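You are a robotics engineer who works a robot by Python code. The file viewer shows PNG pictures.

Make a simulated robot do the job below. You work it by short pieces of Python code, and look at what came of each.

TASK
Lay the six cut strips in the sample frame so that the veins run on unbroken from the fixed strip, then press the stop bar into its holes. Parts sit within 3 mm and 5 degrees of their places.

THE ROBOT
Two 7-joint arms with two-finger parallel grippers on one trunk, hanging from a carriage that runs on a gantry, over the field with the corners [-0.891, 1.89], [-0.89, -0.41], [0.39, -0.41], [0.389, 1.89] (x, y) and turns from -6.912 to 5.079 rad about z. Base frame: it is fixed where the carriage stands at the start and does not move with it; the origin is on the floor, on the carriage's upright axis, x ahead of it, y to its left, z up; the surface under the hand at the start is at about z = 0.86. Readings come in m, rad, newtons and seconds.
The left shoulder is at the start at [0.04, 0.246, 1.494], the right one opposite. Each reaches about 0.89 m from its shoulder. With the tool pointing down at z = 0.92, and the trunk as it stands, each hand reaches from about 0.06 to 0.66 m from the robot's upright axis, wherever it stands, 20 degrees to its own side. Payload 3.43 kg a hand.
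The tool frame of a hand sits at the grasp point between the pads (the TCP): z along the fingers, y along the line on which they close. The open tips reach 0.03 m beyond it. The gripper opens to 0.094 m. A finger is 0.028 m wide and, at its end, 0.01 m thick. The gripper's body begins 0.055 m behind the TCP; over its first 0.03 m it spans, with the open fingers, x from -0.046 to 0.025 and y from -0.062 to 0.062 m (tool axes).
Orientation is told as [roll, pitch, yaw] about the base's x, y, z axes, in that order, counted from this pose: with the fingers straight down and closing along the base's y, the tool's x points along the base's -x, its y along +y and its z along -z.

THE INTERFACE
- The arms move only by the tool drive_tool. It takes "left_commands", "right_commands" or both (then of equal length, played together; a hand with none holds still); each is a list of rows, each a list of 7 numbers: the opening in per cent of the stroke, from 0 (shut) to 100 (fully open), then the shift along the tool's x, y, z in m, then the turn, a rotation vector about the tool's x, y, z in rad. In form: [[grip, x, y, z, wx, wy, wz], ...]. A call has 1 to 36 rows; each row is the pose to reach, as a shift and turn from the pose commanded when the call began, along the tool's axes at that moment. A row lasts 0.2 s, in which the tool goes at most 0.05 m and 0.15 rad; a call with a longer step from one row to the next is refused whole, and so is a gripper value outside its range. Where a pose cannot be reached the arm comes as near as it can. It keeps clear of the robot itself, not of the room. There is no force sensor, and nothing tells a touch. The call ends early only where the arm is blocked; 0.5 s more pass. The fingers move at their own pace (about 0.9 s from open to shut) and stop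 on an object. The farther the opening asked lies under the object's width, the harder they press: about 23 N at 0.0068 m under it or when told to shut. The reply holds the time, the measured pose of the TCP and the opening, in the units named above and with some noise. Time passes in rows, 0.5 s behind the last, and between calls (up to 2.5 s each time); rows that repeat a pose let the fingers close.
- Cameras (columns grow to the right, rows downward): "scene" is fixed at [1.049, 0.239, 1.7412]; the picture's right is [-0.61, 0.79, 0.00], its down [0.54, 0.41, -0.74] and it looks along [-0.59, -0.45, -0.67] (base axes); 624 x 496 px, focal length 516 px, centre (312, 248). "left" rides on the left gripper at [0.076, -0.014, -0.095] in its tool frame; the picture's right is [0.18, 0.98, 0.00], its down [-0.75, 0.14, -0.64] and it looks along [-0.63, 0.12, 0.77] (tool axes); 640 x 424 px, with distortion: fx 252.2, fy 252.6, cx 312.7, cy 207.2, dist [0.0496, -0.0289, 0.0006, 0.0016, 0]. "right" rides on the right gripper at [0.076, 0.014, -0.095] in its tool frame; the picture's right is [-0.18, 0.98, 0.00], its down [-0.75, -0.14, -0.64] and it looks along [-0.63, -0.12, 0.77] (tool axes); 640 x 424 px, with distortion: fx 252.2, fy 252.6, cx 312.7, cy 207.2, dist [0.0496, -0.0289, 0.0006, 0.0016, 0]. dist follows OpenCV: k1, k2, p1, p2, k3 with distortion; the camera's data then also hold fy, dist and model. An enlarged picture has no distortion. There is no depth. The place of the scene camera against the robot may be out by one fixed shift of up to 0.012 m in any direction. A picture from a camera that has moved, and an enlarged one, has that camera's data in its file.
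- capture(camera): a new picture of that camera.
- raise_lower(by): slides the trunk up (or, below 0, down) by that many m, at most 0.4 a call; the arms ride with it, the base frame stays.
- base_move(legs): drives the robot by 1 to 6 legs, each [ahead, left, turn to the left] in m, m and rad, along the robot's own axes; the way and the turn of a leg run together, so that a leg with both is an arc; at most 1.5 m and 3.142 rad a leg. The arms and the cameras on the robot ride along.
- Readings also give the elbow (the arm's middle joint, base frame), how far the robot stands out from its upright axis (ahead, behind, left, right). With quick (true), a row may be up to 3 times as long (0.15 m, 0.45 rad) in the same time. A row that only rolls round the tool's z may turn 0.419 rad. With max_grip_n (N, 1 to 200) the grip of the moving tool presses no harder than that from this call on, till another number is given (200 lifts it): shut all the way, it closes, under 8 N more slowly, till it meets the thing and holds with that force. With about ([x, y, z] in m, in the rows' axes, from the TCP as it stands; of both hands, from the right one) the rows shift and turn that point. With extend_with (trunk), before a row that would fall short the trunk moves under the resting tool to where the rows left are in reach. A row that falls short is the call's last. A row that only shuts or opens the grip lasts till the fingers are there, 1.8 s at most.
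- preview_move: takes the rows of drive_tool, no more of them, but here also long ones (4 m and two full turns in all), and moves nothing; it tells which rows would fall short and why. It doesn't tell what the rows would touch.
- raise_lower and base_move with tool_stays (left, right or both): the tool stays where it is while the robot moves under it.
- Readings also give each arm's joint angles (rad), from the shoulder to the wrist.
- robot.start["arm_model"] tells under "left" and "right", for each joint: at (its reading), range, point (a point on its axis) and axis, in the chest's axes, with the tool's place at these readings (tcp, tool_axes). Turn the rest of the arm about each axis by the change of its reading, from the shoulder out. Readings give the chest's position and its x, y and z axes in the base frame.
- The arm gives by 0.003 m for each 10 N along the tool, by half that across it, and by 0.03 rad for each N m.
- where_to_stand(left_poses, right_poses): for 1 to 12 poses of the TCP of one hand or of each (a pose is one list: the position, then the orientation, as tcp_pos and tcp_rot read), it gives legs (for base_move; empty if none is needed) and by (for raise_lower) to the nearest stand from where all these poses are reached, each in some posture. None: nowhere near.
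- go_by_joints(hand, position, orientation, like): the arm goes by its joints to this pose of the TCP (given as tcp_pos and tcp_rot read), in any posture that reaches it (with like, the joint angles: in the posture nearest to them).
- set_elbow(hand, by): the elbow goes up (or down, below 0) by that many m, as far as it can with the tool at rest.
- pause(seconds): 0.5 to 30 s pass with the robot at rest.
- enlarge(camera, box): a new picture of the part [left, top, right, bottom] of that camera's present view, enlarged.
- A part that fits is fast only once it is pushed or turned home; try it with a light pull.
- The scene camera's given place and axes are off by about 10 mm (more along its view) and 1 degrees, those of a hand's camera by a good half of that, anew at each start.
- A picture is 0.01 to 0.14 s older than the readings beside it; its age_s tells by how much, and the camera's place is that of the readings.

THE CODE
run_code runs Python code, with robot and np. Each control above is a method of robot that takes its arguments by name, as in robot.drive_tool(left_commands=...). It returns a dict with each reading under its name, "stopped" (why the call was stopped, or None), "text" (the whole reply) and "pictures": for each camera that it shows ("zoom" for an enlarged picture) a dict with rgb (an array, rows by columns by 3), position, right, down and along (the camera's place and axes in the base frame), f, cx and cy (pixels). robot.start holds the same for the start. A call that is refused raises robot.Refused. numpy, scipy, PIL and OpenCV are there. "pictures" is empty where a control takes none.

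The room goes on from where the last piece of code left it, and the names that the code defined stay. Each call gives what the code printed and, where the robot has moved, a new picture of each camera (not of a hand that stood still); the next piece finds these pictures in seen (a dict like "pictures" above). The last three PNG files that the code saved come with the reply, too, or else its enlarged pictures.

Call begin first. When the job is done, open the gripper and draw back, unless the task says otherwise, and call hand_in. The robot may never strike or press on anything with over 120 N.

Request:
begin()

```text
The code runs in /workdir/runs/start0.
time: 0.0
left_tcp_pos: [0.4591, -0.0684, 1.1342]
left_tcp_rot: [0.001, 0.001, 0.0]
left_width: 0.0942
left_joint angles: [0.459, -0.202, -0.757, 1.506, 0.424, -2.011, 0.375]
left_elbow: [0.2087, 0.1551, 1.2115]
right_tcp_pos: [0.3257, -0.4581, 1.2143]
right_tcp_rot: [0.0, 0.001, 0.001]
right_width: 0.0939
right_joint angles: [-0.12, 1.838, -0.119, 2.169, -1.222, 0.086, 2.185]
right_elbow: [0.0806, -0.5757, 1.5724]
trunk travel left (down, up): [-0.647, 0.134]
robot x, y, heading: [0.0005, -0.0004, 0.002]
stands out: [0.508, 0.094, 0.314, 0.653]
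chest position: [-0.0002, -0.001, 1.4945]
chest axes: [[1.0, 0.0, 0.0], [0.0, 1.0, 0.0], [0.0, 0.0, 1.0]]
at 0 s; pictures: scene, right, left
```

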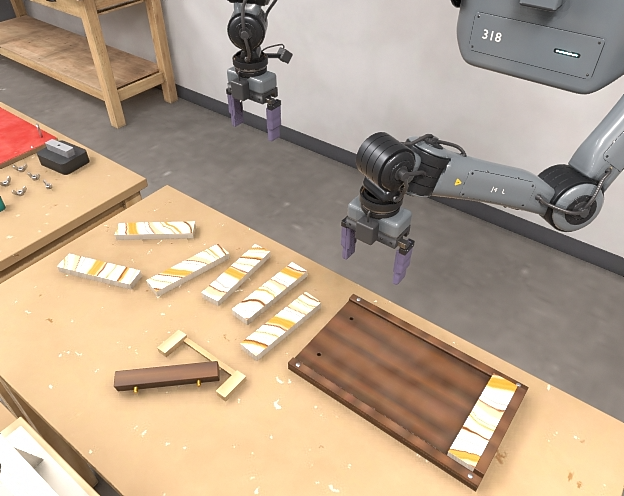

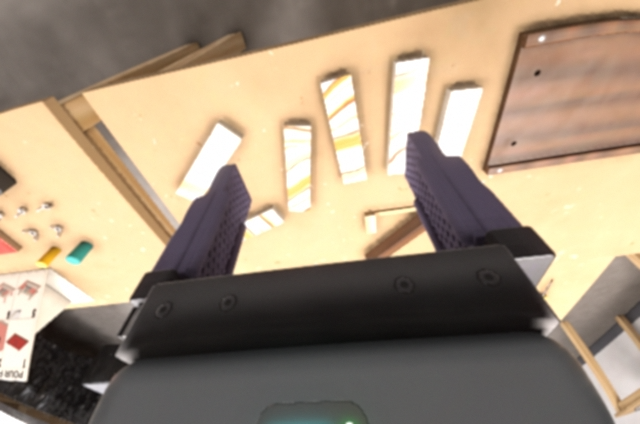

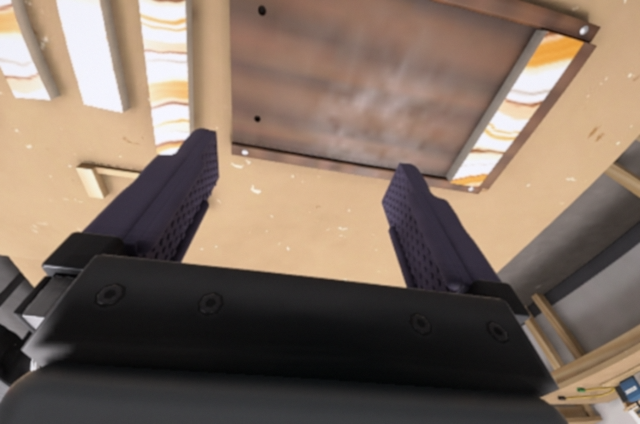

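```python
import json
print(robot.start.keys())
print(robot.start['text'])
print(robot.start['arm_model'])
for k,p in robot.start['pictures'].items():
    print(k,{a:(b if a!='rgb' else b.shape) for a,b in p.items()})
r=robot.enlarge(camera='scene',box=[40,200,340,420])
print({a:(b if a!='rgb' else b.shape) for a,b in r['pictures']['zoom'].items()})
r=robot.enlarge(camera='scene',box=[270,280,550,496])
```

```text
dict_keys(['stopped', 'text', 'time', 'left_tcp_pos', 'left_tcp_rot', 'left_width', 'left_joint angles', 'left_elbow', 'right_tcp_pos', 'right_tcp_rot', 'right_width', 'right_joint angles', 'right_elbow', 'trunk travel left (down, up)', 'robot x, y, heading', 'stands out', 'chest position', 'chest axes', 'pictures', 'arm_model'])
time: 0.0
left_tcp_pos: [0.4591, -0.0684, 1.1342]
left_tcp_rot: [0.001, 0.001, 0.0]
left_width: 0.0942
left_joint angles: [0.459, -0.202, -0.757, 1.506, 0.424, -2.011, 0.375]
left_elbow: [0.2087, 0.1551, 1.2115]
right_tcp_pos: [0.3257, -0.4581, 1.2143]
right_tcp_rot: [0.0, 0.001, 0.001]
right_width: 0.0939
right_joint angles: [-0.12, 1.838, -0.119, 2.169, -1.222, 0.086, 2.185]
right_elbow: [0.0806, -0.5757, 1.5724]
trunk travel left (down, up): [-0.647, 0.134]
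robot x, y, heading: [0.0005, -0.0004, 0.002]
stands out: [0.508, 0.094, 0.314, 0.653]
chest position: [-0.0002, -0.001, 1.4945]
chest axes: [[1.0, 0.0, 0.0], [0.0, 1.0, 0.0], [0.0, 0.0, 1.0]]
{'left': {'at': [0.45937, -0.20193, -0.75817, 1.50604, 0.42359, -2.00992, 0.37594], 'range': [[-1.15192, 2.96706], [-0.40143, 2.56563], [-2.56563, 2.56563], [0.03491, 2.51327], [-1.46608, 1.46608], [-2.00713, 2.00713], [-3.00197, 3.00197]], 'point': [[0.04, 0.1732, 0.0], [0.04, 0.2462, 0.0], [0.0841, 0.2258, -0.0892], [0.2056, 0.1572, -0.2836], [0.3925, -0.0416, -0.2021], [0.4583, -0.0676, -0.1689], [0.4583, -0.0676, -0.2239]], 'axis': [[0.0, -1.0, 0.0], [0.8964, 0.0, 0.4433], [-0.4343, 0.2005, 0.8782], [-0.6808, -0.7114, -0.1743], [-0.3952, 0.1565, 0.9052], [-0.3672, -0.9301, 0.0005], [0.0002, 0.0004, 1.0]], 'slides': [False, False, False, False, False, False, False], 'tcp': [0.4583, -0.0677, -0.3589], 'tool_axes': [[-1.0, 0.0001, 0.0002], [0.0001, 1.0, -0.0004], [-0.0002, -0.0004, -1.0]]}, 'right': {'at': [-0.12078, 1.83818, -0.11956, 2.17032, -1.22138, 0.08482, 2.18533], 'range': [[-1.15192, 2.96706], [-0.40143, 2.56563], [-2.56563, 2.56563], [0.03491, 2.51327], [-1.46608, 1.46608], [-2.00713, 2.00713], [-3.00197, 3.00197]], 'point': [[0.04, -0.1732, 0.0], [0.04, -0.2462, 0.0], [0.0432, -0.3442, 0.0267], [0.0812, -0.5739, 0.0816], [0.3212, -0.4527, -0.0123], [0.325, -0.4581, -0.0902], [0.325, -0.4581, -0.1452]], 'axis': [[0.0, -1.0, 0.0], [-0.9927, 0.0, 0.1205], [0.0318, -0.9644, 0.2624], [0.2338, 0.2624, 0.9362], [0.5746, -0.8141, 0.0847], [0.817, 0.5766, 0.0], [0.0, 0.0, -1.0]], 'slides': [False, False, False, False, False, False, False], 'tcp': [0.325, -0.4581, -0.2802], 'tool_axes': [[-1.0, 0.0, 0.0], [0.0, 1.0, 0.0], [0.0, 0.0, -1.0]]}}
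scene {'position': array([1.049 , 0.239 , 1.7412]), 'right': array([-0.6081,  0.7939,  0.    ]), 'down': array([ 0.5358,  0.4104, -0.7379]), 'along': array([-0.5858, -0.4487, -0.6749]), 'f': 515.7, 'cx': 312.0, 'cy': 248.0, 'age_s': 0.044, 'rgb': (496, 624, 3)}
right {'position': array([ 0.2486, -0.4441,  1.3073]), 'right': array([ 0.1844,  0.9828, -0.001 ]), 'down': array([ 0.7532, -0.1406,  0.6426]), 'along': array([ 0.6315, -0.1193, -0.7662]), 'f': 252.2, 'cx': 312.7, 'cy': 207.2, 'fy': 252.6, 'dist': array([ 0.0496, -0.0289,  0.0006,  0.0016,  0.    ]), 'model': 'radial', 'age_s': 0.035, 'rgb': (424, 640, 3)}
left {'position': array([ 0.3812, -0.083 ,  1.2301]), 'right': array([-1.839e-01,  9.829e-01, -6.000e-04]), 'down': array([0.7547, 0.1416, 0.6407]), 'along': array([ 0.6299,  0.1174, -0.7678]), 'f': 252.2, 'cx': 312.7, 'cy': 207.2, 'fy': 252.6, 'dist': array([ 0.0496, -0.0289,  0.0006,  0.0016,  0.    ]), 'model': 'radial', 'age_s': 0.024, 'rgb': (424, 640, 3)}
{'position': array([1.049 , 0.239 , 1.7412]), 'right': array([-0.6081,  0.7939,  0.    ]), 'down': array([ 0.5358,  0.4104, -0.7379]), 'along': array([-0.5858, -0.4487, -0.6749]), 'f': 1072.7, 'cx': 565.8, 'cy': 119.0, 'age_s': 0.044, 'rgb': (496, 624, 3)}
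at 0 s; pictures: 002_zoom.png, 003_zoom.png
```

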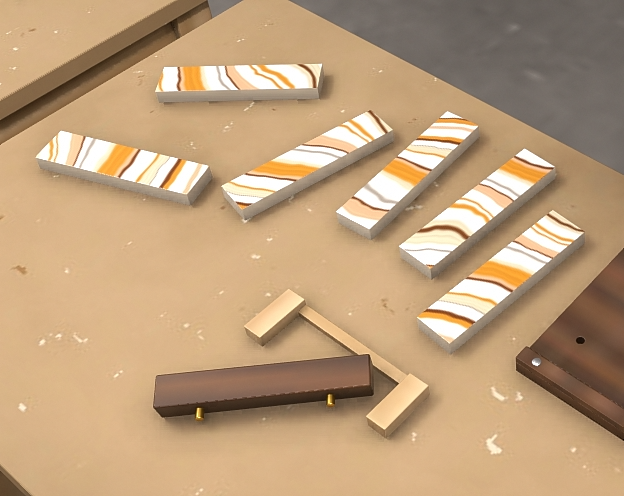

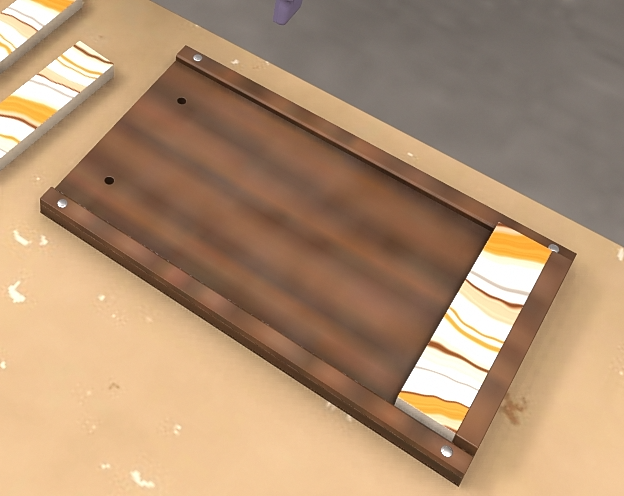

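```python
r=robot.enlarge(camera='scene',box=[105,315,255,420])
r=robot.enlarge(camera='scene',box=[430,365,550,496])
r=robot.enlarge(camera='scene',box=[275,285,395,400])
```

```text
at 0 s; pictures: 004_zoom.png, 005_zoom.png, 006_zoom.png
```

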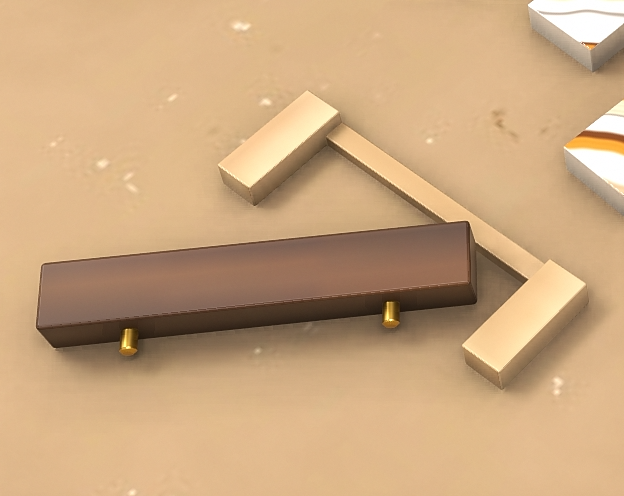

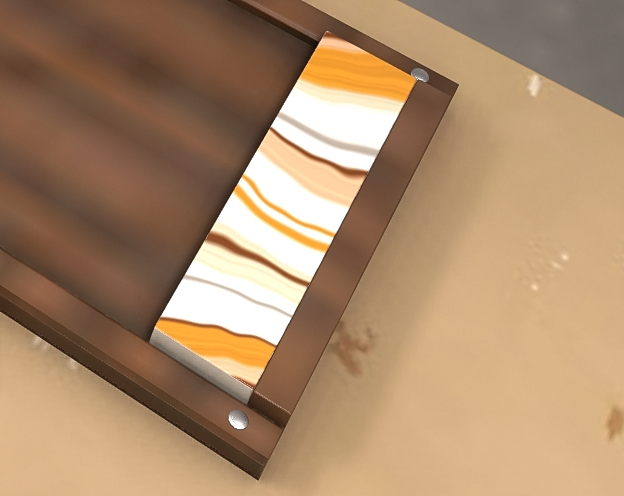

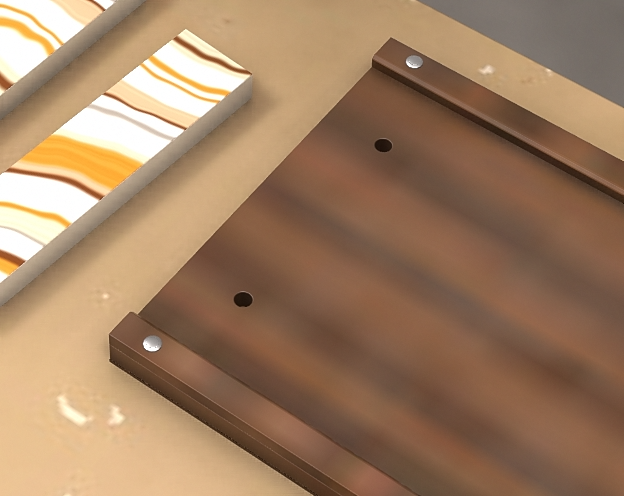

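```python
import cv2
from PIL import Image
from scipy.spatial.transform import Rotation as Rot
def ray(p,u,v):
    f=p['f']; fy=p.get('fy',f)
    if 'dist' in p and p['dist'] is not None and np.any(p['dist']):
        K=np.array([[f,0,p['cx']],[0,fy,p['cy']],[0,0,1.]])
        x,y=cv2.undistortPoints(np.array([[[u,v]]],float),K,np.array(p['dist'],float))[0,0]
    else:
        x=(u-p['cx'])/f; y=(v-p['cy'])/fy
    d=x*np.array(p['right'])+y*np.array(p['down'])+np.array(p['along'])
    return d/np.linalg.norm(d)
def bp(p,u,v,z):
    d=ray(p,u,v); o=np.array(p['position'])
    return o+d*(z-o[2])/d[2]
def proj(p,P):
    P=np.asarray(P,float); q=P-np.array(p['position'])
    X=q@np.array(p['right']);Y=q@np.array(p['down']);Z=q@np.array(p['along'])
    x=X/Z;y=Y/Z
    f=p['f']; fy=p.get('fy',f)
    if 'dist' in p and p['dist'] is not None:
        k1,k2,p1,p2,k3=p['dist']; r2=x*x+y*y
        s=1+k1*r2+k2*r2**2+k3*r2**3
        x,y=x*s+2*p1*x*y+p2*(r2+2*x*x), y*s+p1*(r2+2*y*y)+2*p2*x*y
    return np.stack([f*x+p['cx'],fy*y+p['cy']],-1)
def tri(obs):
    A=np.zeros((3,3));b=np.zeros(3)
    for p,u,v in obs:
        d=ray(p,u,v);M=np.eye(3)-np.outer(d,d);A+=M;b+=M@np.array(p['position'])
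    X=np.linalg.solve(A,b)
    return X,[np.round(proj(p,X)-[u,v],1) for p,u,v in obs]
def save(name,img):
    Image.fromarray(np.ascontiguousarray(img).astype(np.uint8)).save(name)
S=robot.start['pictures']
for n,(u,v) in dict(h1=(351,318),h2=(318.5,354),s1=(358,299.5),s2=(297,364),s3=(518,387),s4=(470,476.5)).items():
    print(n,bp(S['scene'],u,v,0.86).round(4))
for n,(u,v) in dict(h1=(262,10),h2=(257,119),s2=(245,152),s3=(584,30),s4=(471,189)).items():
    print(n,bp(S['left'],u,v,0.86).round(4))
for n,(u,v) in dict(h1=(537,72),h2=(514,143),s1=(541,38),s2=(499,170)).items():
    print(n,bp(S['right'],u,v,0.86).round(4))
print(tri([(S['left'],262,10),(S['right'],537,72),(S['scene'],351,318)]))
print(tri([(S['left'],257,119),(S['right'],514,143),(S['scene'],318.5,354)]))
r=robot.enlarge(camera='right',box=[260,40,500,220]); zR=r['pictures']['zoom']
print({a:(b if a!='rgb' else b.shape) for a,b in zR.items()})
r=robot.enlarge(camera='left',box=[400,0,640,210]); zL=r['pictures']['zoom']
print(r['text'])
```

```text
h1 [ 0.4134 -0.1395  0.86  ]
h2 [ 0.5337 -0.1388  0.86  ]
s1 [ 0.3586 -0.1576  0.86  ]
s2 [ 0.5799 -0.1587  0.86  ]
s3 [0.3589 0.2179 0.86  ]
s4 [0.5787 0.2182 0.86  ]
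h1 [ 0.4069 -0.1377  0.86  ]
h2 [ 0.5339 -0.1382  0.86  ]
s2 [ 0.5913 -0.1549  0.86  ]
s3 [0.353  0.2416 0.86  ]
s4 [0.5917 0.2415 0.86  ]
h1 [ 0.4094 -0.1168  0.86  ]
h2 [ 0.5322 -0.1151  0.86  ]
s1 [ 0.3612 -0.1268  0.86  ]
s2 [ 0.5898 -0.126   0.86  ]
(array([ 0.40943329, -0.13326038,  0.86906697]), [array([2.7, 4.2]), array([-7.6,  3.5]), array([ 3.6, -2.4])])
(array([ 0.53077566, -0.13208508,  0.86957874]), [array([3.3, 1.2]), array([-6.8,  3.3]), array([ 3.5, -2.1])])
{'position': array([ 0.2486, -0.4441,  1.3073]), 'right': array([ 0.1844,  0.9828, -0.001 ]), 'down': array([ 0.7532, -0.1406,  0.6426]), 'along': array([ 0.6315, -0.1193, -0.7662]), 'f': 600.9, 'cx': 164.1, 'cy': 391.9, 'age_s': 0.035, 'rgb': (422, 640, 3)}
1.84 times; it has an f, cx and cy of its own
at 0 s; pictures: 007_zoom.png, 008_zoom.png
```

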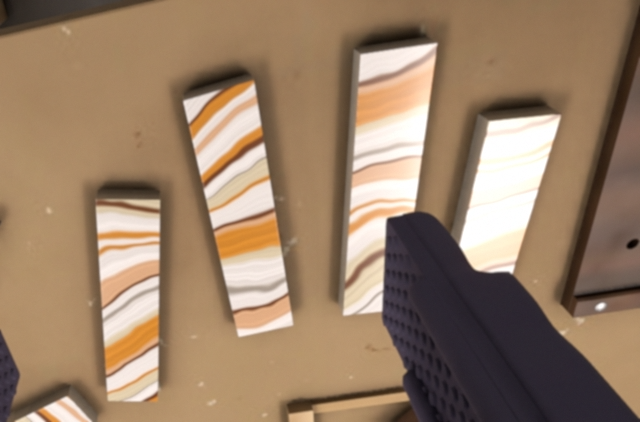

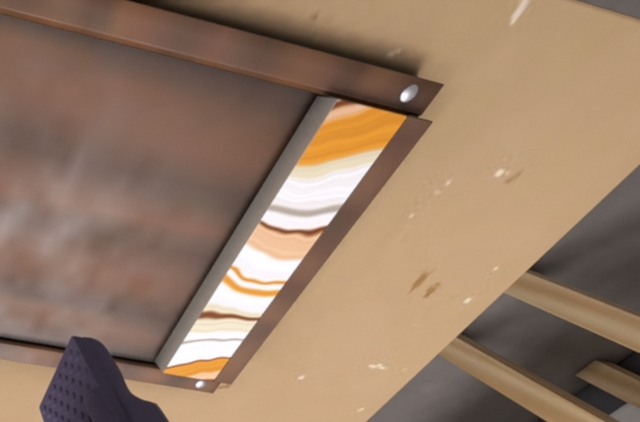

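```python
boxes={'A':[230,275,334,365],'B':[222,248,326,335],'C':[185,230,289,315],'D':[135,225,239,310],'E':[103,190,207,273],'F':[48,230,152,313],'X':[425,370,545,475]}
ZS={}
for k,b in boxes.items():
    ZS[k]=robot.enlarge(camera='scene',box=b)['pictures']['zoom']
def grid(imgs,nc):
    h=max(i.shape[0] for i in imgs);w=max(i.shape[1] for i in imgs)
    nr=(len(imgs)+nc-1)//nc
    G=np.zeros((nr*h,nc*w,3),np.uint8)
    for n,i in enumerate(imgs):
        G[n//nc*h:n//nc*h+i.shape[0],n%nc*w:n%nc*w+i.shape[1]]=i
    return G
save('g1.png',grid([ZS[k]['rgb'] for k in 'ABCD'],2))
save('g2.png',grid([ZS[k]['rgb'] for k in 'EFX'],2))
print([ZS[k]['rgb'].shape for k in ZS])
```

```text
[(496, 624, 3), (496, 624, 3), (496, 624, 3), (496, 624, 3), (496, 624, 3), (496, 624, 3), (496, 624, 3)]
at 0 s; pictures: g1.png, g2.png
```

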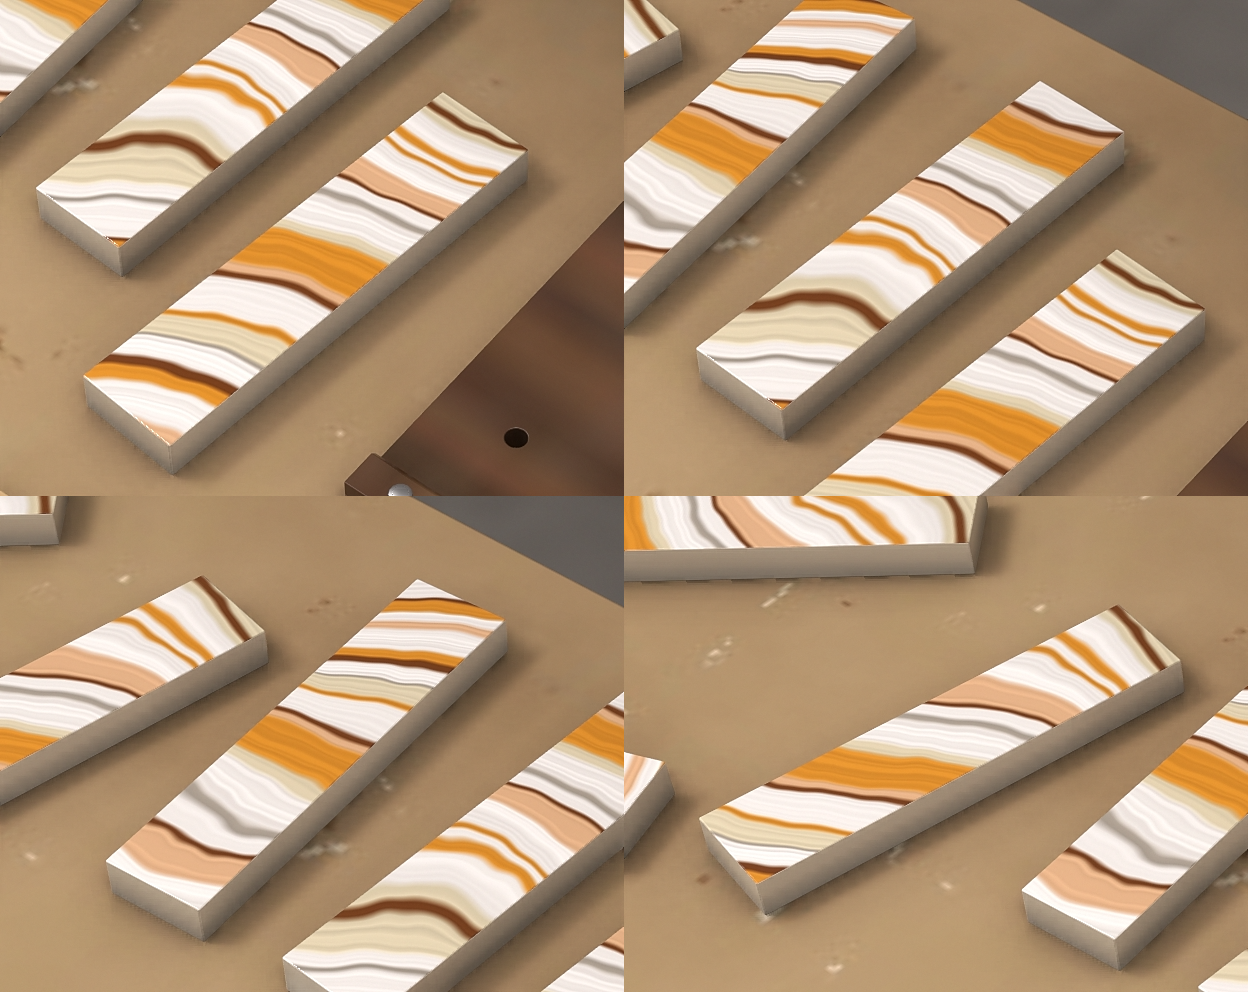

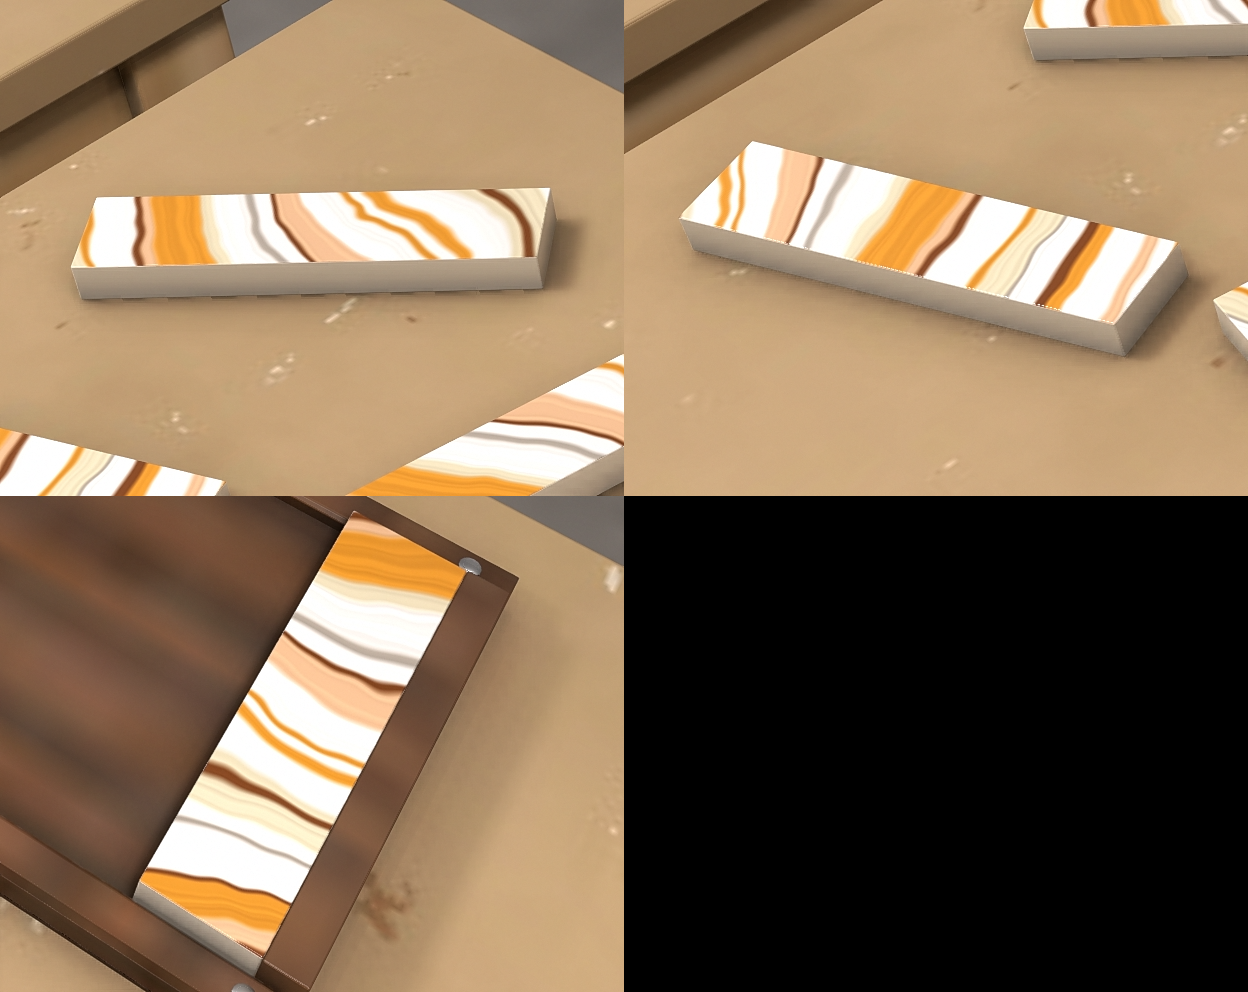

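```python
cor={'A':[(443,93),(528,150),(171,446),(84,377)],
'B':[(416,81),(500,132),(159,408),(72,349)],
'C':[(417,83),(506,125),(201,414),(106,364)],
'D':[(493,109),(557,164),(134,388),(75,323)],
'E':[(550,188),(539,257),(72,267),(96,198)],
'F':[(552,242),(492,323),(56,218),(128,141)],
'X':[(353,16),(467,77),(263,461),(139,385)]}
W,H=120,540
tex={};SP={}
for k,c in cor.items():
    P=np.array([bp(ZS[k],u,v,0.875 if k!='X' else 0.885) for u,v in c])
    SP[k]=P
    d=(P[2]+P[3]-P[0]-P[1])/2
    print(k,'ctr',P.mean(0).round(4),'w',np.linalg.norm(P[0]-P[1]).round(4),np.linalg.norm(P[2]-P[3]).round(4),'l',np.linalg.norm(P[1]-P[2]).round(4),np.linalg.norm(P[0]-P[3]).round(4),'ang',np.degrees(np.arctan2(d[1],d[0])).round(1))
    M=cv2.getPerspectiveTransform(np.float32(c),np.float32([(0,0),(W,0),(W,H),(0,H)]))
    tex[k]=cv2.warpPerspective(ZS[k]['rgb'],M,(W,H))
def edge(t,side):
    e=t[:,3:7].mean(1) if side=='L' else t[:,-7:-3].mean(1)
    e=e[8:-8]; e=e/np.percentile(e,85,axis=0); return e
def T(k,f): return tex[k][::-1,::-1] if f else tex[k]
import itertools
items=[(k,f) for k in 'ABCDEF' for f in (0,1)]
cost={}
for a in [('X',0)]+items:
    for b in items:
        if a[0]==b[0]: continue
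        cost[a,b]=np.abs(edge(T(*a),'L')-edge(T(*b),'R')).mean()
res=[]
for perm in itertools.permutations('ABCDEF'):
    for fl in itertools.product((0,1),repeat=6):
        seq=[('X',0)]+list(zip(perm,fl))
        res.append((sum(cost[seq[i],seq[i+1]] for i in range(6)),seq))
res.sort(key=lambda r:r[0])
for c,s in res[:4]: print(round(c,3),s,[round(cost[s[i],s[i+1]],3) for i in range(6)])
best=res[0][1]
save('match.png',np.hstack([T(*a) for a in best[::-1]]))
```

```text
A ctr [ 0.5231 -0.2438  0.875 ] w 0.0467 0.047 l 0.1965 0.1968 ang -5.2
B ctr [ 0.4657 -0.3262  0.875 ] w 0.0471 0.0467 l 0.1956 0.1968 ang -3.4
C ctr [ 0.4689 -0.4281  0.875 ] w 0.0479 0.0481 l 0.1951 0.196 ang 4.1
D ctr [ 0.5284 -0.5315  0.875 ] w 0.047 0.0471 l 0.1973 0.1967 ang -12.0
E ctr [ 0.4834 -0.7067  0.875 ] w 0.0467 0.0463 l 0.1991 0.1986 ang -50.6
F ctr [ 0.664  -0.6971  0.875 ] w 0.046 0.0471 l 0.1984 0.1979 ang -69.7
X ctr [0.4758 0.1942 0.885 ] w 0.048 0.0477 l 0.1962 0.1969 ang 0.3
0.648 [('X', 0), ('B', 0), ('E', 1), ('D', 1), ('A', 1), ('F', 0), ('C', 0)] [np.float64(0.084), np.float64(0.13), np.float64(0.139), np.float64(0.104), np.float64(0.136), np.float64(0.055)]
0.73 [('X', 0), ('B', 0), ('E', 1), ('D', 1), ('A', 1), ('C', 1), ('F', 1)] [np.float64(0.084), np.float64(0.13), np.float64(0.139), np.float64(0.104), np.float64(0.218), np.float64(0.055)]
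0.749 [('X', 0), ('B', 0), ('C', 1), ('F', 1), ('A', 0), ('D', 0), ('E', 0)] [np.float64(0.084), np.float64(0.231), np.float64(0.055), np.float64(0.136), np.float64(0.104), np.float64(0.139)]
0.758 [('X', 0), ('B', 0), ('E', 1), ('D', 1), ('C', 1), ('F', 1), ('A', 0)] [np.float64(0.084), np.float64(0.13), np.float64(0.139), np.float64(0.214), np.float64(0.055), np.float64(0.136)]
at 0 s; pictures: match.png
```

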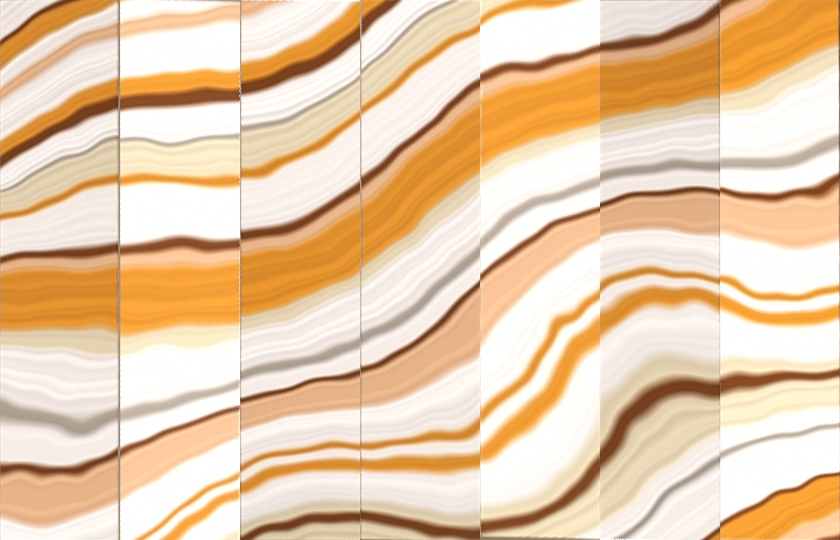

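```python
R0=np.diag([-1.,1,-1])
def RR(rpy): return Rot.from_euler('xyz',rpy).as_matrix()@R0
def RPY(R): return Rot.from_matrix(R@R0.T).as_euler('xyz')
def Ry_(yaw_deg,pitch_deg=0,roll_deg=0): return RR(np.radians([roll_deg,pitch_deg,yaw_deg]))
class St: pass
st=St(); st.r=robot.start; st.grip={'left':100,'right':100}
def upd(r):
    if 'left_tcp_pos' in r: st.r=r
    if r.get('stopped'): print('STOPPED:',r['stopped'])
    return r
def pose(h,r=None):
    r=r or st.r
    return np.array(r[h+'_tcp_pos']),RR(r[h+'_tcp_rot'])
def show(h=None):
    for hh in ([h] if h else ['left','right']):
        print(hh,np.round(st.r[hh+'_tcp_pos'],4),np.degrees(st.r[hh+'_tcp_rot']).round(2),'w',st.r[hh+'_width'],'q',st.r[hh+'_joint angles'])
def rows_to(h,p,R=None,step=0.03,rstep=0.12,grip=None,hold=0,frm=None):
    p0,Rc=frm or pose(h)
    if R is None: R=Rc
    d=Rc.T@(np.array(p)-p0); w=Rot.from_matrix(Rc.T@R).as_rotvec()
    n=max(1,int(np.ceil(max(np.linalg.norm(d)/step,np.linalg.norm(w)/rstep))))
    g=st.grip[h] if grip is None else grip
    rows=[[g]+list(map(float,d*(i+1)/n))+list(map(float,w*(i+1)/n)) for i in range(n)]
    return rows+[rows[-1]]*hold
def drive(h,rows,**kw):
    r=upd(robot.drive_tool(**{h+'_commands':rows},**kw)); st.grip[h]=rows[-1][0]; return r
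def goto(h,p,R=None,step=0.03,rstep=0.12,grip=None,hold=1,fix=0,**kw):
    if R is None: R=pose(h)[1]
    while True:
        rows=rows_to(h,p,R,step,rstep,grip,hold)
        if len(rows)<=36: r=drive(h,rows,**kw); break
        r=drive(h,rows[:30],**kw)
        if r.get('stopped'): return r
    if r.get('stopped'): return r
    for i in range(fix):
        pp,Rc=pose(h)
        if np.linalg.norm(pp-p)<0.0004 and Rot.from_matrix(Rc.T@R).magnitude()<0.003: break
        r=drive(h,rows_to(h,p,R,step,rstep,grip,1),**kw)
    pp,Rc=pose(h); e=np.linalg.norm(pp-p); er=Rot.from_matrix(Rc.T@R).magnitude()
    if e>0.003 or er>0.02: print('off target',(pp-p).round(4),round(er,3)); print(r['text'][:400])
    return r
def prev(h,p,R=None):
    rows=rows_to(h,p,R,0.045,0.14)
    return robot.preview_move(**{h+'_commands':rows})['text']
print(prev('left',[0.44,0.03,1.10],Ry_(0)))
r=goto('left',[0.44,0.03,1.10],Ry_(0)); show()
print(r['text'])
print(r['pictures'].keys())
c=robot.capture(camera='left'); print(c.keys(), c['text'])
for i in range(4):
    r=robot.pause(seconds=0.5); print(r['left_tcp_pos'],r['left_tcp_rot'],r['robot x, y, heading'])
```

```text
every row is in reach
left [0.4383 0.0294 1.1   ] [0.06 0.06 0.  ] w 0.0942 q [0.253, -0.051, -0.59, 1.742, 0.246, -1.991, 0.358]
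right [ 0.3257 -0.458   1.2142] [0.   0.06 0.06] w 0.0939 q [-0.12, 1.838, -0.119, 2.169, -1.222, 0.084, 2.185]
time: 1.5
left_tcp_pos: [0.4383, 0.0294, 1.1]
left_tcp_rot: [0.001, 0.001, 0.0]
left_width: 0.0942
left_joint angles: [0.253, -0.051, -0.59, 1.742, 0.246, -1.991, 0.358]
left_elbow: [0.1516, 0.2109, 1.1719]
right_tcp_pos: [0.3257, -0.458, 1.2142]
right_tcp_rot: [0.0, 0.001, 0.001]
right_width: 0.0939
right_joint angles: [-0.12, 1.838, -0.119, 2.169, -1.222, 0.084, 2.185]
right_elbow: [0.0806, -0.5757, 1.5724]
left joints allow a turn about the tool's z of: [0.0, -2.793]
trunk travel left (down, up): [-0.647, 0.134]
robot x, y, heading: [0.0005, -0.0004, 0.002]
stands out: [0.489, 0.094, 0.311, 0.653]
chest position: [-0.0002, -0.0009, 1.4947]
chest axes: [[1.0, 0.0, 0.0], [0.0, 1.0, 0.0001], [0.0, -0.0001, 1.0]]
dict_keys([])
dict_keys(['stopped', 'text', 'taken', 'pictures']) taken
[0.4384, 0.0293, 1.1001] [0.001, 0.001, 0.0] [0.0005, -0.0004, 0.002]
[0.4384, 0.0293, 1.1001] [0.001, 0.001, 0.0] [0.0005, -0.0004, 0.002]
[0.4383, 0.0293, 1.1001] [0.001, 0.001, 0.0] [0.0005, -0.0004, 0.002]
[0.4383, 0.0292, 1.1001] [0.001, 0.001, 0.0] [0.0005, -0.0004, 0.002]
at 4 s; pictures: scene, left
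```

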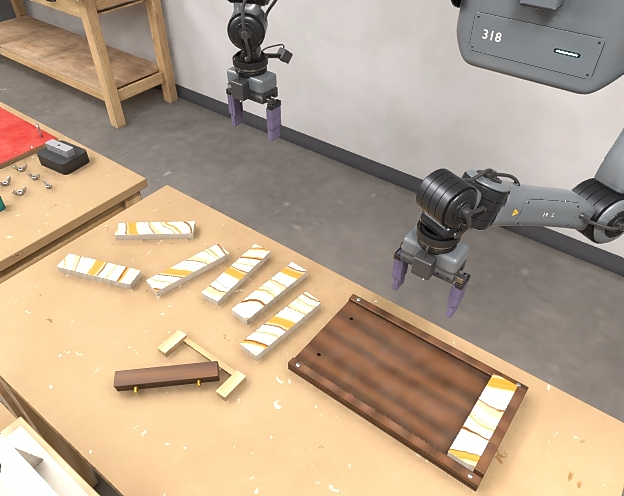

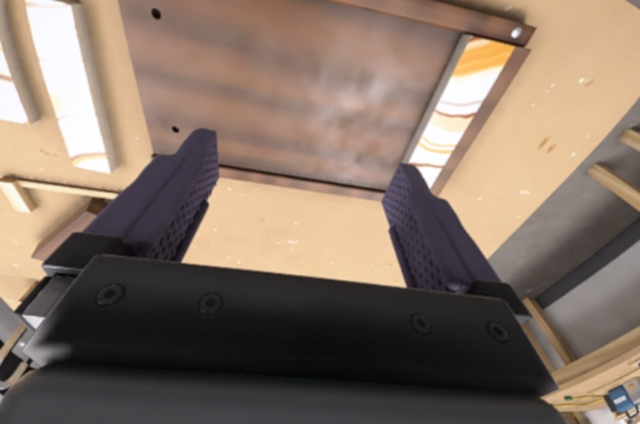

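```python
from scipy.optimize import least_squares
AM=robot.start['arm_model']
def fk(h,q,allp=False):
    m=AM[h]; R=np.eye(3); t=np.zeros(3); pts=[]
    for i in range(7):
        a=np.array(m['axis'][i]);a=a/np.linalg.norm(a); p=np.array(m['point'][i])
        pts.append(R@p+t)
        Ri=Rot.from_rotvec(a*(q[i]-m['at'][i])).as_matrix(); ti=p-Ri@p
        t=R@ti+t; R=R@Ri
    P=R@np.array(m['tcp'])+t; Rt=R@np.array(m['tool_axes']).T
    return (P,Rt,np.array(pts)) if allp else (P,Rt)
def chest(r=None):
    r=r or st.r
    return np.array(r['chest position']),np.array(r['chest axes']).T
def ik(h,p,R,q0,ch=None,wq=0.002):
    c,Rc=ch or chest(); pl=Rc.T@(np.array(p)-c); Rl=Rc.T@R
    rg=np.array(AM[h]['range']); q0=np.clip(q0,rg[:,0]+0.01,rg[:,1]-0.01)
    mid=rg.mean(1); hw=(rg[:,1]-rg[:,0])/2
    def f(q):
        P,Rt=fk(h,q)
        return np.r_[P-pl,0.3*Rot.from_matrix(Rl.T@Rt).as_rotvec(),wq*(q-q0),0.003*((q-mid)/hw)**4]
    s=least_squares(f,q0,bounds=(rg[:,0],rg[:,1]),max_nfev=80)
    return s.x,np.linalg.norm(s.fun[:6]),np.min(np.minimum(s.x-rg[:,0],rg[:,1]-s.x))
for h in ['left','right']:
    P,Rt=fk(h,st.r[h+'_joint angles']); c,Rc=chest(); print(c+Rc@P,RPY(Rc@Rt))
qr=np.array(st.r['right_joint angles'])
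for dz in (0,-0.1,-0.2):
  for yaw in (-90,0,90,180):
    q0=qr.copy(); q0[6]=(q0[6]-np.radians(yaw)+np.pi)%(2*np.pi)-np.pi
    q,e,mg=ik('right',[0.40,-0.2,0.88],Ry_(yaw),q0,(np.array([0,0,1.4945+dz]),np.eye(3)))
    print(dz,yaw,q.round(2),round(e,4),round(mg,2),(fk('right',q,True)[2][3]+[0,0,1.4945+dz]).round(2))
```

```text
[0.43860073 0.02831904 1.10016145] [-0.00137435 -0.00028888 -0.00140364]
[ 0.32541846 -0.45951723  1.21483818] [-0.00103707 -0.00163409 -0.00083309]
0 -90 [ 0.61  0.57 -1.22  1.34 -1.08 -0.67 -2.69] 0.0001 0.31 [ 0.22 -0.4   1.25]
0 0 [ 0.45  0.52 -0.94  1.33 -1.14 -0.82  1.87] 0.0001 0.33 [ 0.19 -0.39  1.23]
0 90 [ 0.47  0.53 -0.96  1.33 -1.13 -0.81  0.31] 0.0001 0.33 [ 0.19 -0.39  1.23]
0 180 [ 0.47  0.53 -0.96  1.33 -1.13 -0.81 -1.26] 0.0001 0.33 [ 0.19 -0.39  1.23]
-0.1 -90 [ 0.84  0.69 -1.35  1.65 -1.32 -0.56 -2.31] 0.0001 0.15 [ 0.25 -0.44  1.21]
-0.1 0 [ 0.81  0.68 -1.31  1.65 -1.34 -0.58  2.39] 0.0001 0.13 [ 0.25 -0.44  1.21]
-0.1 90 [ 0.83  0.69 -1.33  1.65 -1.33 -0.57  0.82] 0.0001 0.14 [ 0.25 -0.44  1.21]
-0.1 180 [ 0.83  0.69 -1.33  1.65 -1.33 -0.57 -0.75] 0.0001 0.14 [ 0.25 -0.44  1.21]
-0.2 -90 [-1.15  2.57  0.54  2.09 -0.66 -0.04 -1.83] 0.0432 0.0 [ 0.32 -0.42  1.39]
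-0.2 0 [-1.15  2.57  0.54  2.09 -0.66 -0.04  2.88] 0.0432 0.0 [ 0.32 -0.42  1.39]
-0.2 90 [-1.15  2.57  0.54  2.09 -0.66 -0.04  1.31] 0.0432 0.0 [ 0.32 -0.42  1.39]
-0.2 180 [-1.15  2.57  0.54  2.09 -0.66 -0.04 -0.26] 0.0432 0.0 [ 0.32 -0.42  1.39]
at 4 s; pictures: none, as the robot has not moved
```

```python
r=upd(robot.base_move(legs=[[0.04,0.25,0]])); print(r['text'])
print(prev('right',[0.36,-0.02,1.10],Ry_(0)))
r=goto('right',[0.36,-0.02,1.10],Ry_(0)); show()
```

```text
time: 5.6
left_tcp_pos: [0.4794, 0.2809, 1.0992]
left_tcp_rot: [0.001, 0.001, -0.002]
left_width: 0.0942
left_joint angles: [0.253, -0.049, -0.59, 1.744, 0.248, -1.991, 0.358]
left_elbow: [0.1887, 0.4626, 1.1738]
right_tcp_pos: [0.3648, -0.2087, 1.2129]
right_tcp_rot: [0.0, 0.001, 0.0]
right_width: 0.0939
right_joint angles: [-0.122, 1.838, -0.119, 2.169, -1.222, 0.084, 2.185]
right_elbow: [0.1203, -0.321, 1.5765]
trunk travel left (down, up): [-0.647, 0.134]
robot x, y, heading: [0.041, 0.2486, -0.0]
stands out: [0.488, 0.094, 0.311, 0.653]
chest position: [0.0397, 0.2507, 1.4946]
chest axes: [[1.0, -0.0014, 0.0], [0.0014, 1.0, 0.0001], [0.0, -0.0001, 1.0]]
every row is in reach
off target [-0.0001  0.0033  0.002 ] 0.001
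time: 8.3
left_tcp_pos: [0.4795, 0.2814, 1.0992]
left_tcp_rot: [0.001, 0.001, -0.002]
left_width: 0.0942
left_joint angles: [0.251, -0.049, -0.59, 1.742, 0.248, -1.99, 0.358]
left_elbow: [0.1903, 0.463, 1.1762]
right_tcp_pos: [0.3599, -0.0167, 1.102]
right_tcp_rot: [0.0, 0.001, 0.0]
right_width: 0.0939
right_joint angles: [-1.162, 2.396, 0.51, 2.271, -0.771, -0.211, 2.841]
right_elbow: [0.329, -0.
left [0.4795 0.2814 1.0992] [ 0.06  0.06 -0.11] w 0.0942 q [0.251, -0.049, -0.59, 1.742, 0.248, -1.99, 0.358]
right [ 0.3599 -0.0167  1.102 ] [0.   0.06 0.  ] w 0.0939 q [-1.162, 2.396, 0.51, 2.271, -0.771, -0.211, 2.841]
at 8 s; pictures: scene, right, left
```

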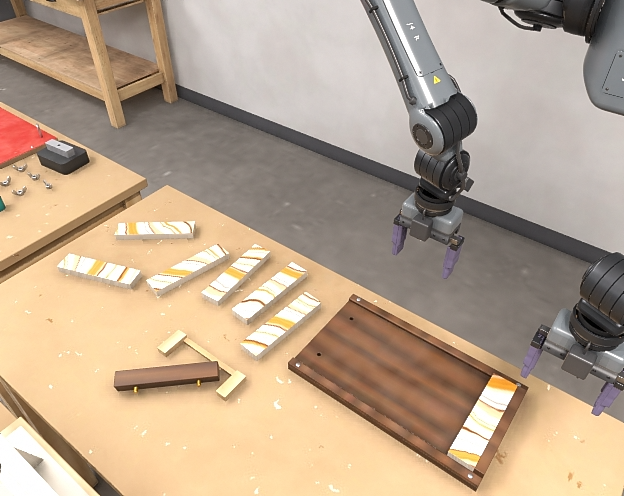

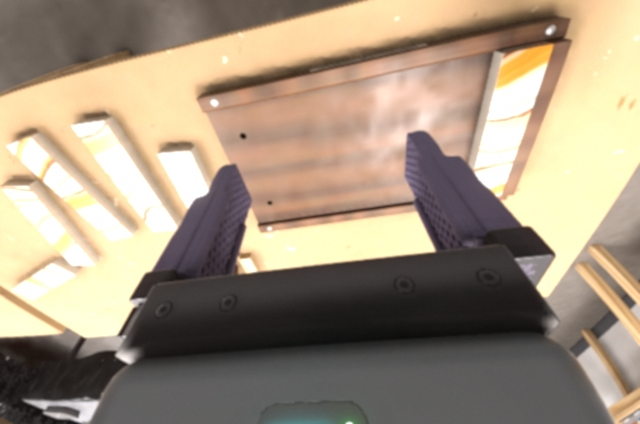

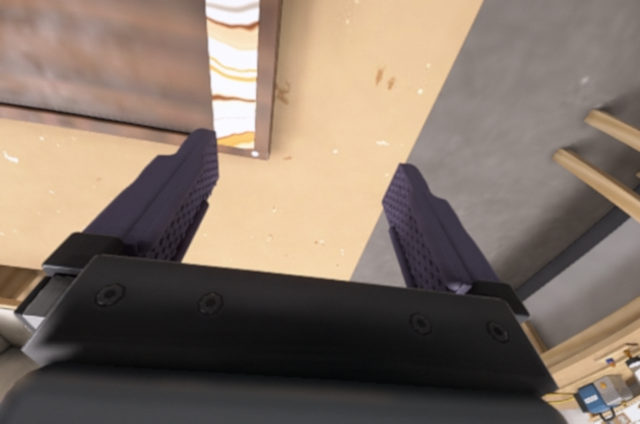

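```python
rng=np.random.default_rng(0)
def postures(h,p,R,ch=None,n=25,j7=True):
    rg=np.array(AM[h]['range']); out=[]
    for i in range(n):
        q,e,mg=ik(h,p,R,rng.uniform(rg[:,0],rg[:,1]),ch,wq=0.0)
        if e<0.001 and not any(np.abs(q-o[0]).max()<0.3 for o in out): out.append((q,mg))
    return sorted(out,key=lambda o:-o[1])
for dz in (0,-0.1):
  for p in ([0.42,-0.25,0.88],[0.42,-0.25,1.02],[0.32,-0.25,1.1],[0.42,-0.1,0.88],[0.42,-0.4,0.95]):
    ch=(np.array([0,0,1.4945+dz]),np.eye(3))
    print(dz,p)
    for q,mg in postures('right',p,Ry_(90),ch,12)[:3]:
        print('   ',q.round(2),round(mg,2),(fk('right',q,True)[2][3]+ch[0]).round(2))
```

```text
0 [0.42, -0.25, 0.88]
    [ 0.08  0.19 -0.06  1.33 -0.87 -1.32 -0.67] 0.59 [ 0.1  -0.31  1.17]
    [ 0.83  0.65 -1.55  1.31 -0.97 -0.43  0.52] 0.5 [ 0.25 -0.43  1.3 ]
0 [0.42, -0.25, 1.02]
    [ 1.31  0.79 -1.89  1.75 -1.1  -0.27  0.93] 0.37 [ 0.29 -0.47  1.42]
    [-0.02  0.06 -0.08  1.83  0.25 -1.81 -1.73] 0.19 [ 0.06 -0.26  1.16]
0 [0.32, -0.25, 1.1]
    [ 1.55  0.95 -2.04  2.25 -1.18 -0.31  1.24] 0.27 [ 0.26 -0.51  1.48]
    [-1.15  2.5   0.48  2.27 -0.71 -0.2   1.35] 0.0 [ 0.31 -0.44  1.58]
0 [0.42, -0.1, 0.88]
    [ 0.24  0.13 -0.48  1.23 -0.88 -1.28 -0.26] 0.53 [ 0.15 -0.27  1.17]
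    [ 0.88  0.32 -1.64  1.18 -1.03 -0.48  0.75] 0.44 [ 0.3  -0.32  1.28]
0 [0.42, -0.4, 0.95]
    [ 0.97  1.   -1.6   1.46 -0.99 -0.25  0.38] 0.48 [ 0.21 -0.51  1.37]
    [ 0.1   0.03  0.53  1.5  -0.73 -1.61 -1.37] 0.4 [ 0.1  -0.27  1.16]
    [ 1.36 -0.23  2.22  1.48  0.86 -0.15  1.88] 0.17 [ 0.36 -0.19  1.4 ]
-0.1 [0.42, -0.25, 0.88]
    [ 1.17  0.76 -1.81  1.64 -1.06 -0.32  0.83] 0.4 [ 0.28 -0.46  1.28]
    [-0.03  0.03 -0.07  1.73  0.25 -1.7  -1.75] 0.31 [ 0.06 -0.26  1.05]
-0.1 [0.42, -0.25, 1.02]
    [ 1.66  0.82 -2.05  1.96 -1.16 -0.1   1.1 ] 0.3 [ 0.29 -0.48  1.4 ]
    [-1.15  2.54  0.59  2.   -0.78  0.04  1.24] 0.0 [ 0.31 -0.42  1.49]
-0.1 [0.32, -0.25, 1.1]
    [ 1.97  0.96 -2.15  2.42 -1.24 -0.03  1.39] 0.1 [ 0.25 -0.51  1.46]
    [-0.9   2.35  0.63  2.43 -0.96  0.    1.42] 0.09 [ 0.25 -0.47  1.53]
-0.1 [0.42, -0.1, 0.88]
    [ 1.24  0.37 -1.92  1.54 -1.09 -0.29  1.15] 0.38 [ 0.35 -0.34  1.28]
    [ 0.06  0.02 -0.47  1.64  0.35 -1.7  -1.45] 0.31 [ 0.09 -0.24  1.06]
-0.1 [0.42, -0.4, 0.95]
    [ 1.33  1.12 -1.82  1.71 -1.12 -0.17  0.56] 0.35 [ 0.21 -0.54  1.34]
    [ 1.66 -0.24  2.3   1.75  0.86 -0.03  1.67] 0.16 [ 0.38 -0.19  1.4 ]
    [ 0.06  0.05  0.36  1.81  0.07 -1.88 -2.  ] 0.12 [ 0.09 -0.27  1.06]
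at 8 s; pictures: none, as the robot has not moved
```

```python
def gbj(h,p,R,like):
    q,e,mg=ik(h,p,R,np.array(like,float))
    print('ik',q.round(2),round(e,4),round(mg,2))
    r=upd(robot.go_by_joints(hand=h,position=list(map(float,p)),orientation=list(map(float,RPY(R))),like=list(map(float,q))))
    return r
r=gbj('right',[0.40,-0.06,1.12],Ry_(20),[1.5,0.9,-2.0,2.2,-1.15,-0.3,2.4]); print(r['text'])
```

```text
ik [ 1.62  1.1  -2.01  2.15 -1.22 -0.19  2.22] 0.0 0.25
time: 14.6
left_tcp_pos: [0.4796, 0.2814, 1.0994]
left_tcp_rot: [0.001, 0.001, -0.002]
left_width: 0.0942
left_joint angles: [0.255, -0.049, -0.592, 1.745, 0.25, -1.997, 0.356]
left_elbow: [0.1918, 0.4631, 1.1735]
right_tcp_pos: [0.3991, -0.061, 1.12]
right_tcp_rot: [-0.001, -0.003, 0.35]
right_width: 0.0939
right_joint angles: [1.573, 1.117, -1.951, 2.142, -1.244, -0.202, 2.21]
right_elbow: [0.2529, -0.2899, 1.4824]
trunk travel left (down, up): [-0.647, 0.134]
robot x, y, heading: [0.0403, 0.2525, 0.003]
stands out: [0.488, 0.094, 0.311, 0.614]
chest position: [0.0391, 0.2508, 1.492]
chest axes: [[1.0, -0.0014, 0.0], [0.0014, 1.0, 0.0], [0.0, 0.0, 1.0]]
at 15 s; pictures: scene, right
```

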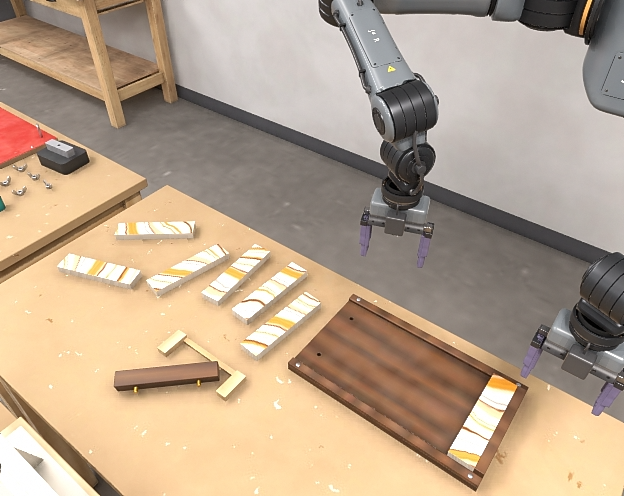

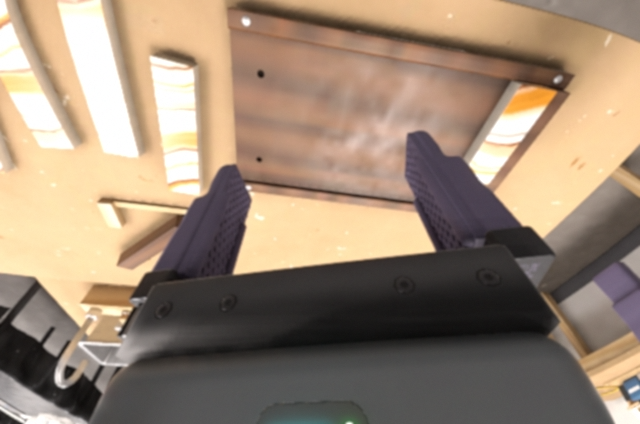

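```python
FEAT={'h1':[0.4094,-0.1333,0.866],'h2':[0.531,-0.132,0.866],'s1':[0.358,-0.147,0.874],'s2':[0.583,-0.147,0.874],'s3':[0.358,0.226,0.874],'s4':[0.583,0.226,0.874]}
def cap(h): return robot.capture(camera=h)['pictures'][h]
def zoom_at(cam,full,P,hw=54,pr=None):
    uv=(pr or proj)(full,P); H_,W_=full['rgb'].shape[:2]
    if (np.array(P)-full['position'])@full['along']<0.03: return None
    if not(5<uv[0]<W_-5 and 5<uv[1]<H_-5): return None
    hh=hw*H_/W_
    l=int(np.clip(uv[0]-hw,0,W_-2*hw)); t=int(np.clip(uv[1]-hh,0,H_-2*hh))
    return robot.enlarge(camera=cam,box=[l,t,int(l+2*hw),int(t+2*hh)])['pictures']['zoom']
VIEWS=[]
def calview(h):
    upd(robot.pause(seconds=0.5))
    full=cap(h); v={'h':h,'pose':pose(h),'full':full,'z':{}}
    for k,P in FEAT.items():
        z=zoom_at(h,full,P)
        if z is not None: v['z'][k]=z
    VIEWS.append(v); return v
v=calview('right')
p,R=v['pose']; f=v['full']
print(R.T@(f['position']-p), R.T@np.array([f['right'],f['down'],f['along']]).T)
save('g.png',grid([z['rgb'] for z in v['z'].values()],2))
print(list(v['z']))
```

```text
[ 0.07568739  0.01475411 -0.09301277] [[-1.84237622e-01 -7.54139895e-01 -6.30402696e-01]
 [ 9.82955682e-01 -1.40704906e-01 -1.18736590e-01]
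 [ 9.35667809e-04 -6.41481495e-01  7.67176305e-01]]
['h1', 'h2', 's1', 's2', 's3', 's4']
at 15 s; pictures: scene, g.png
```

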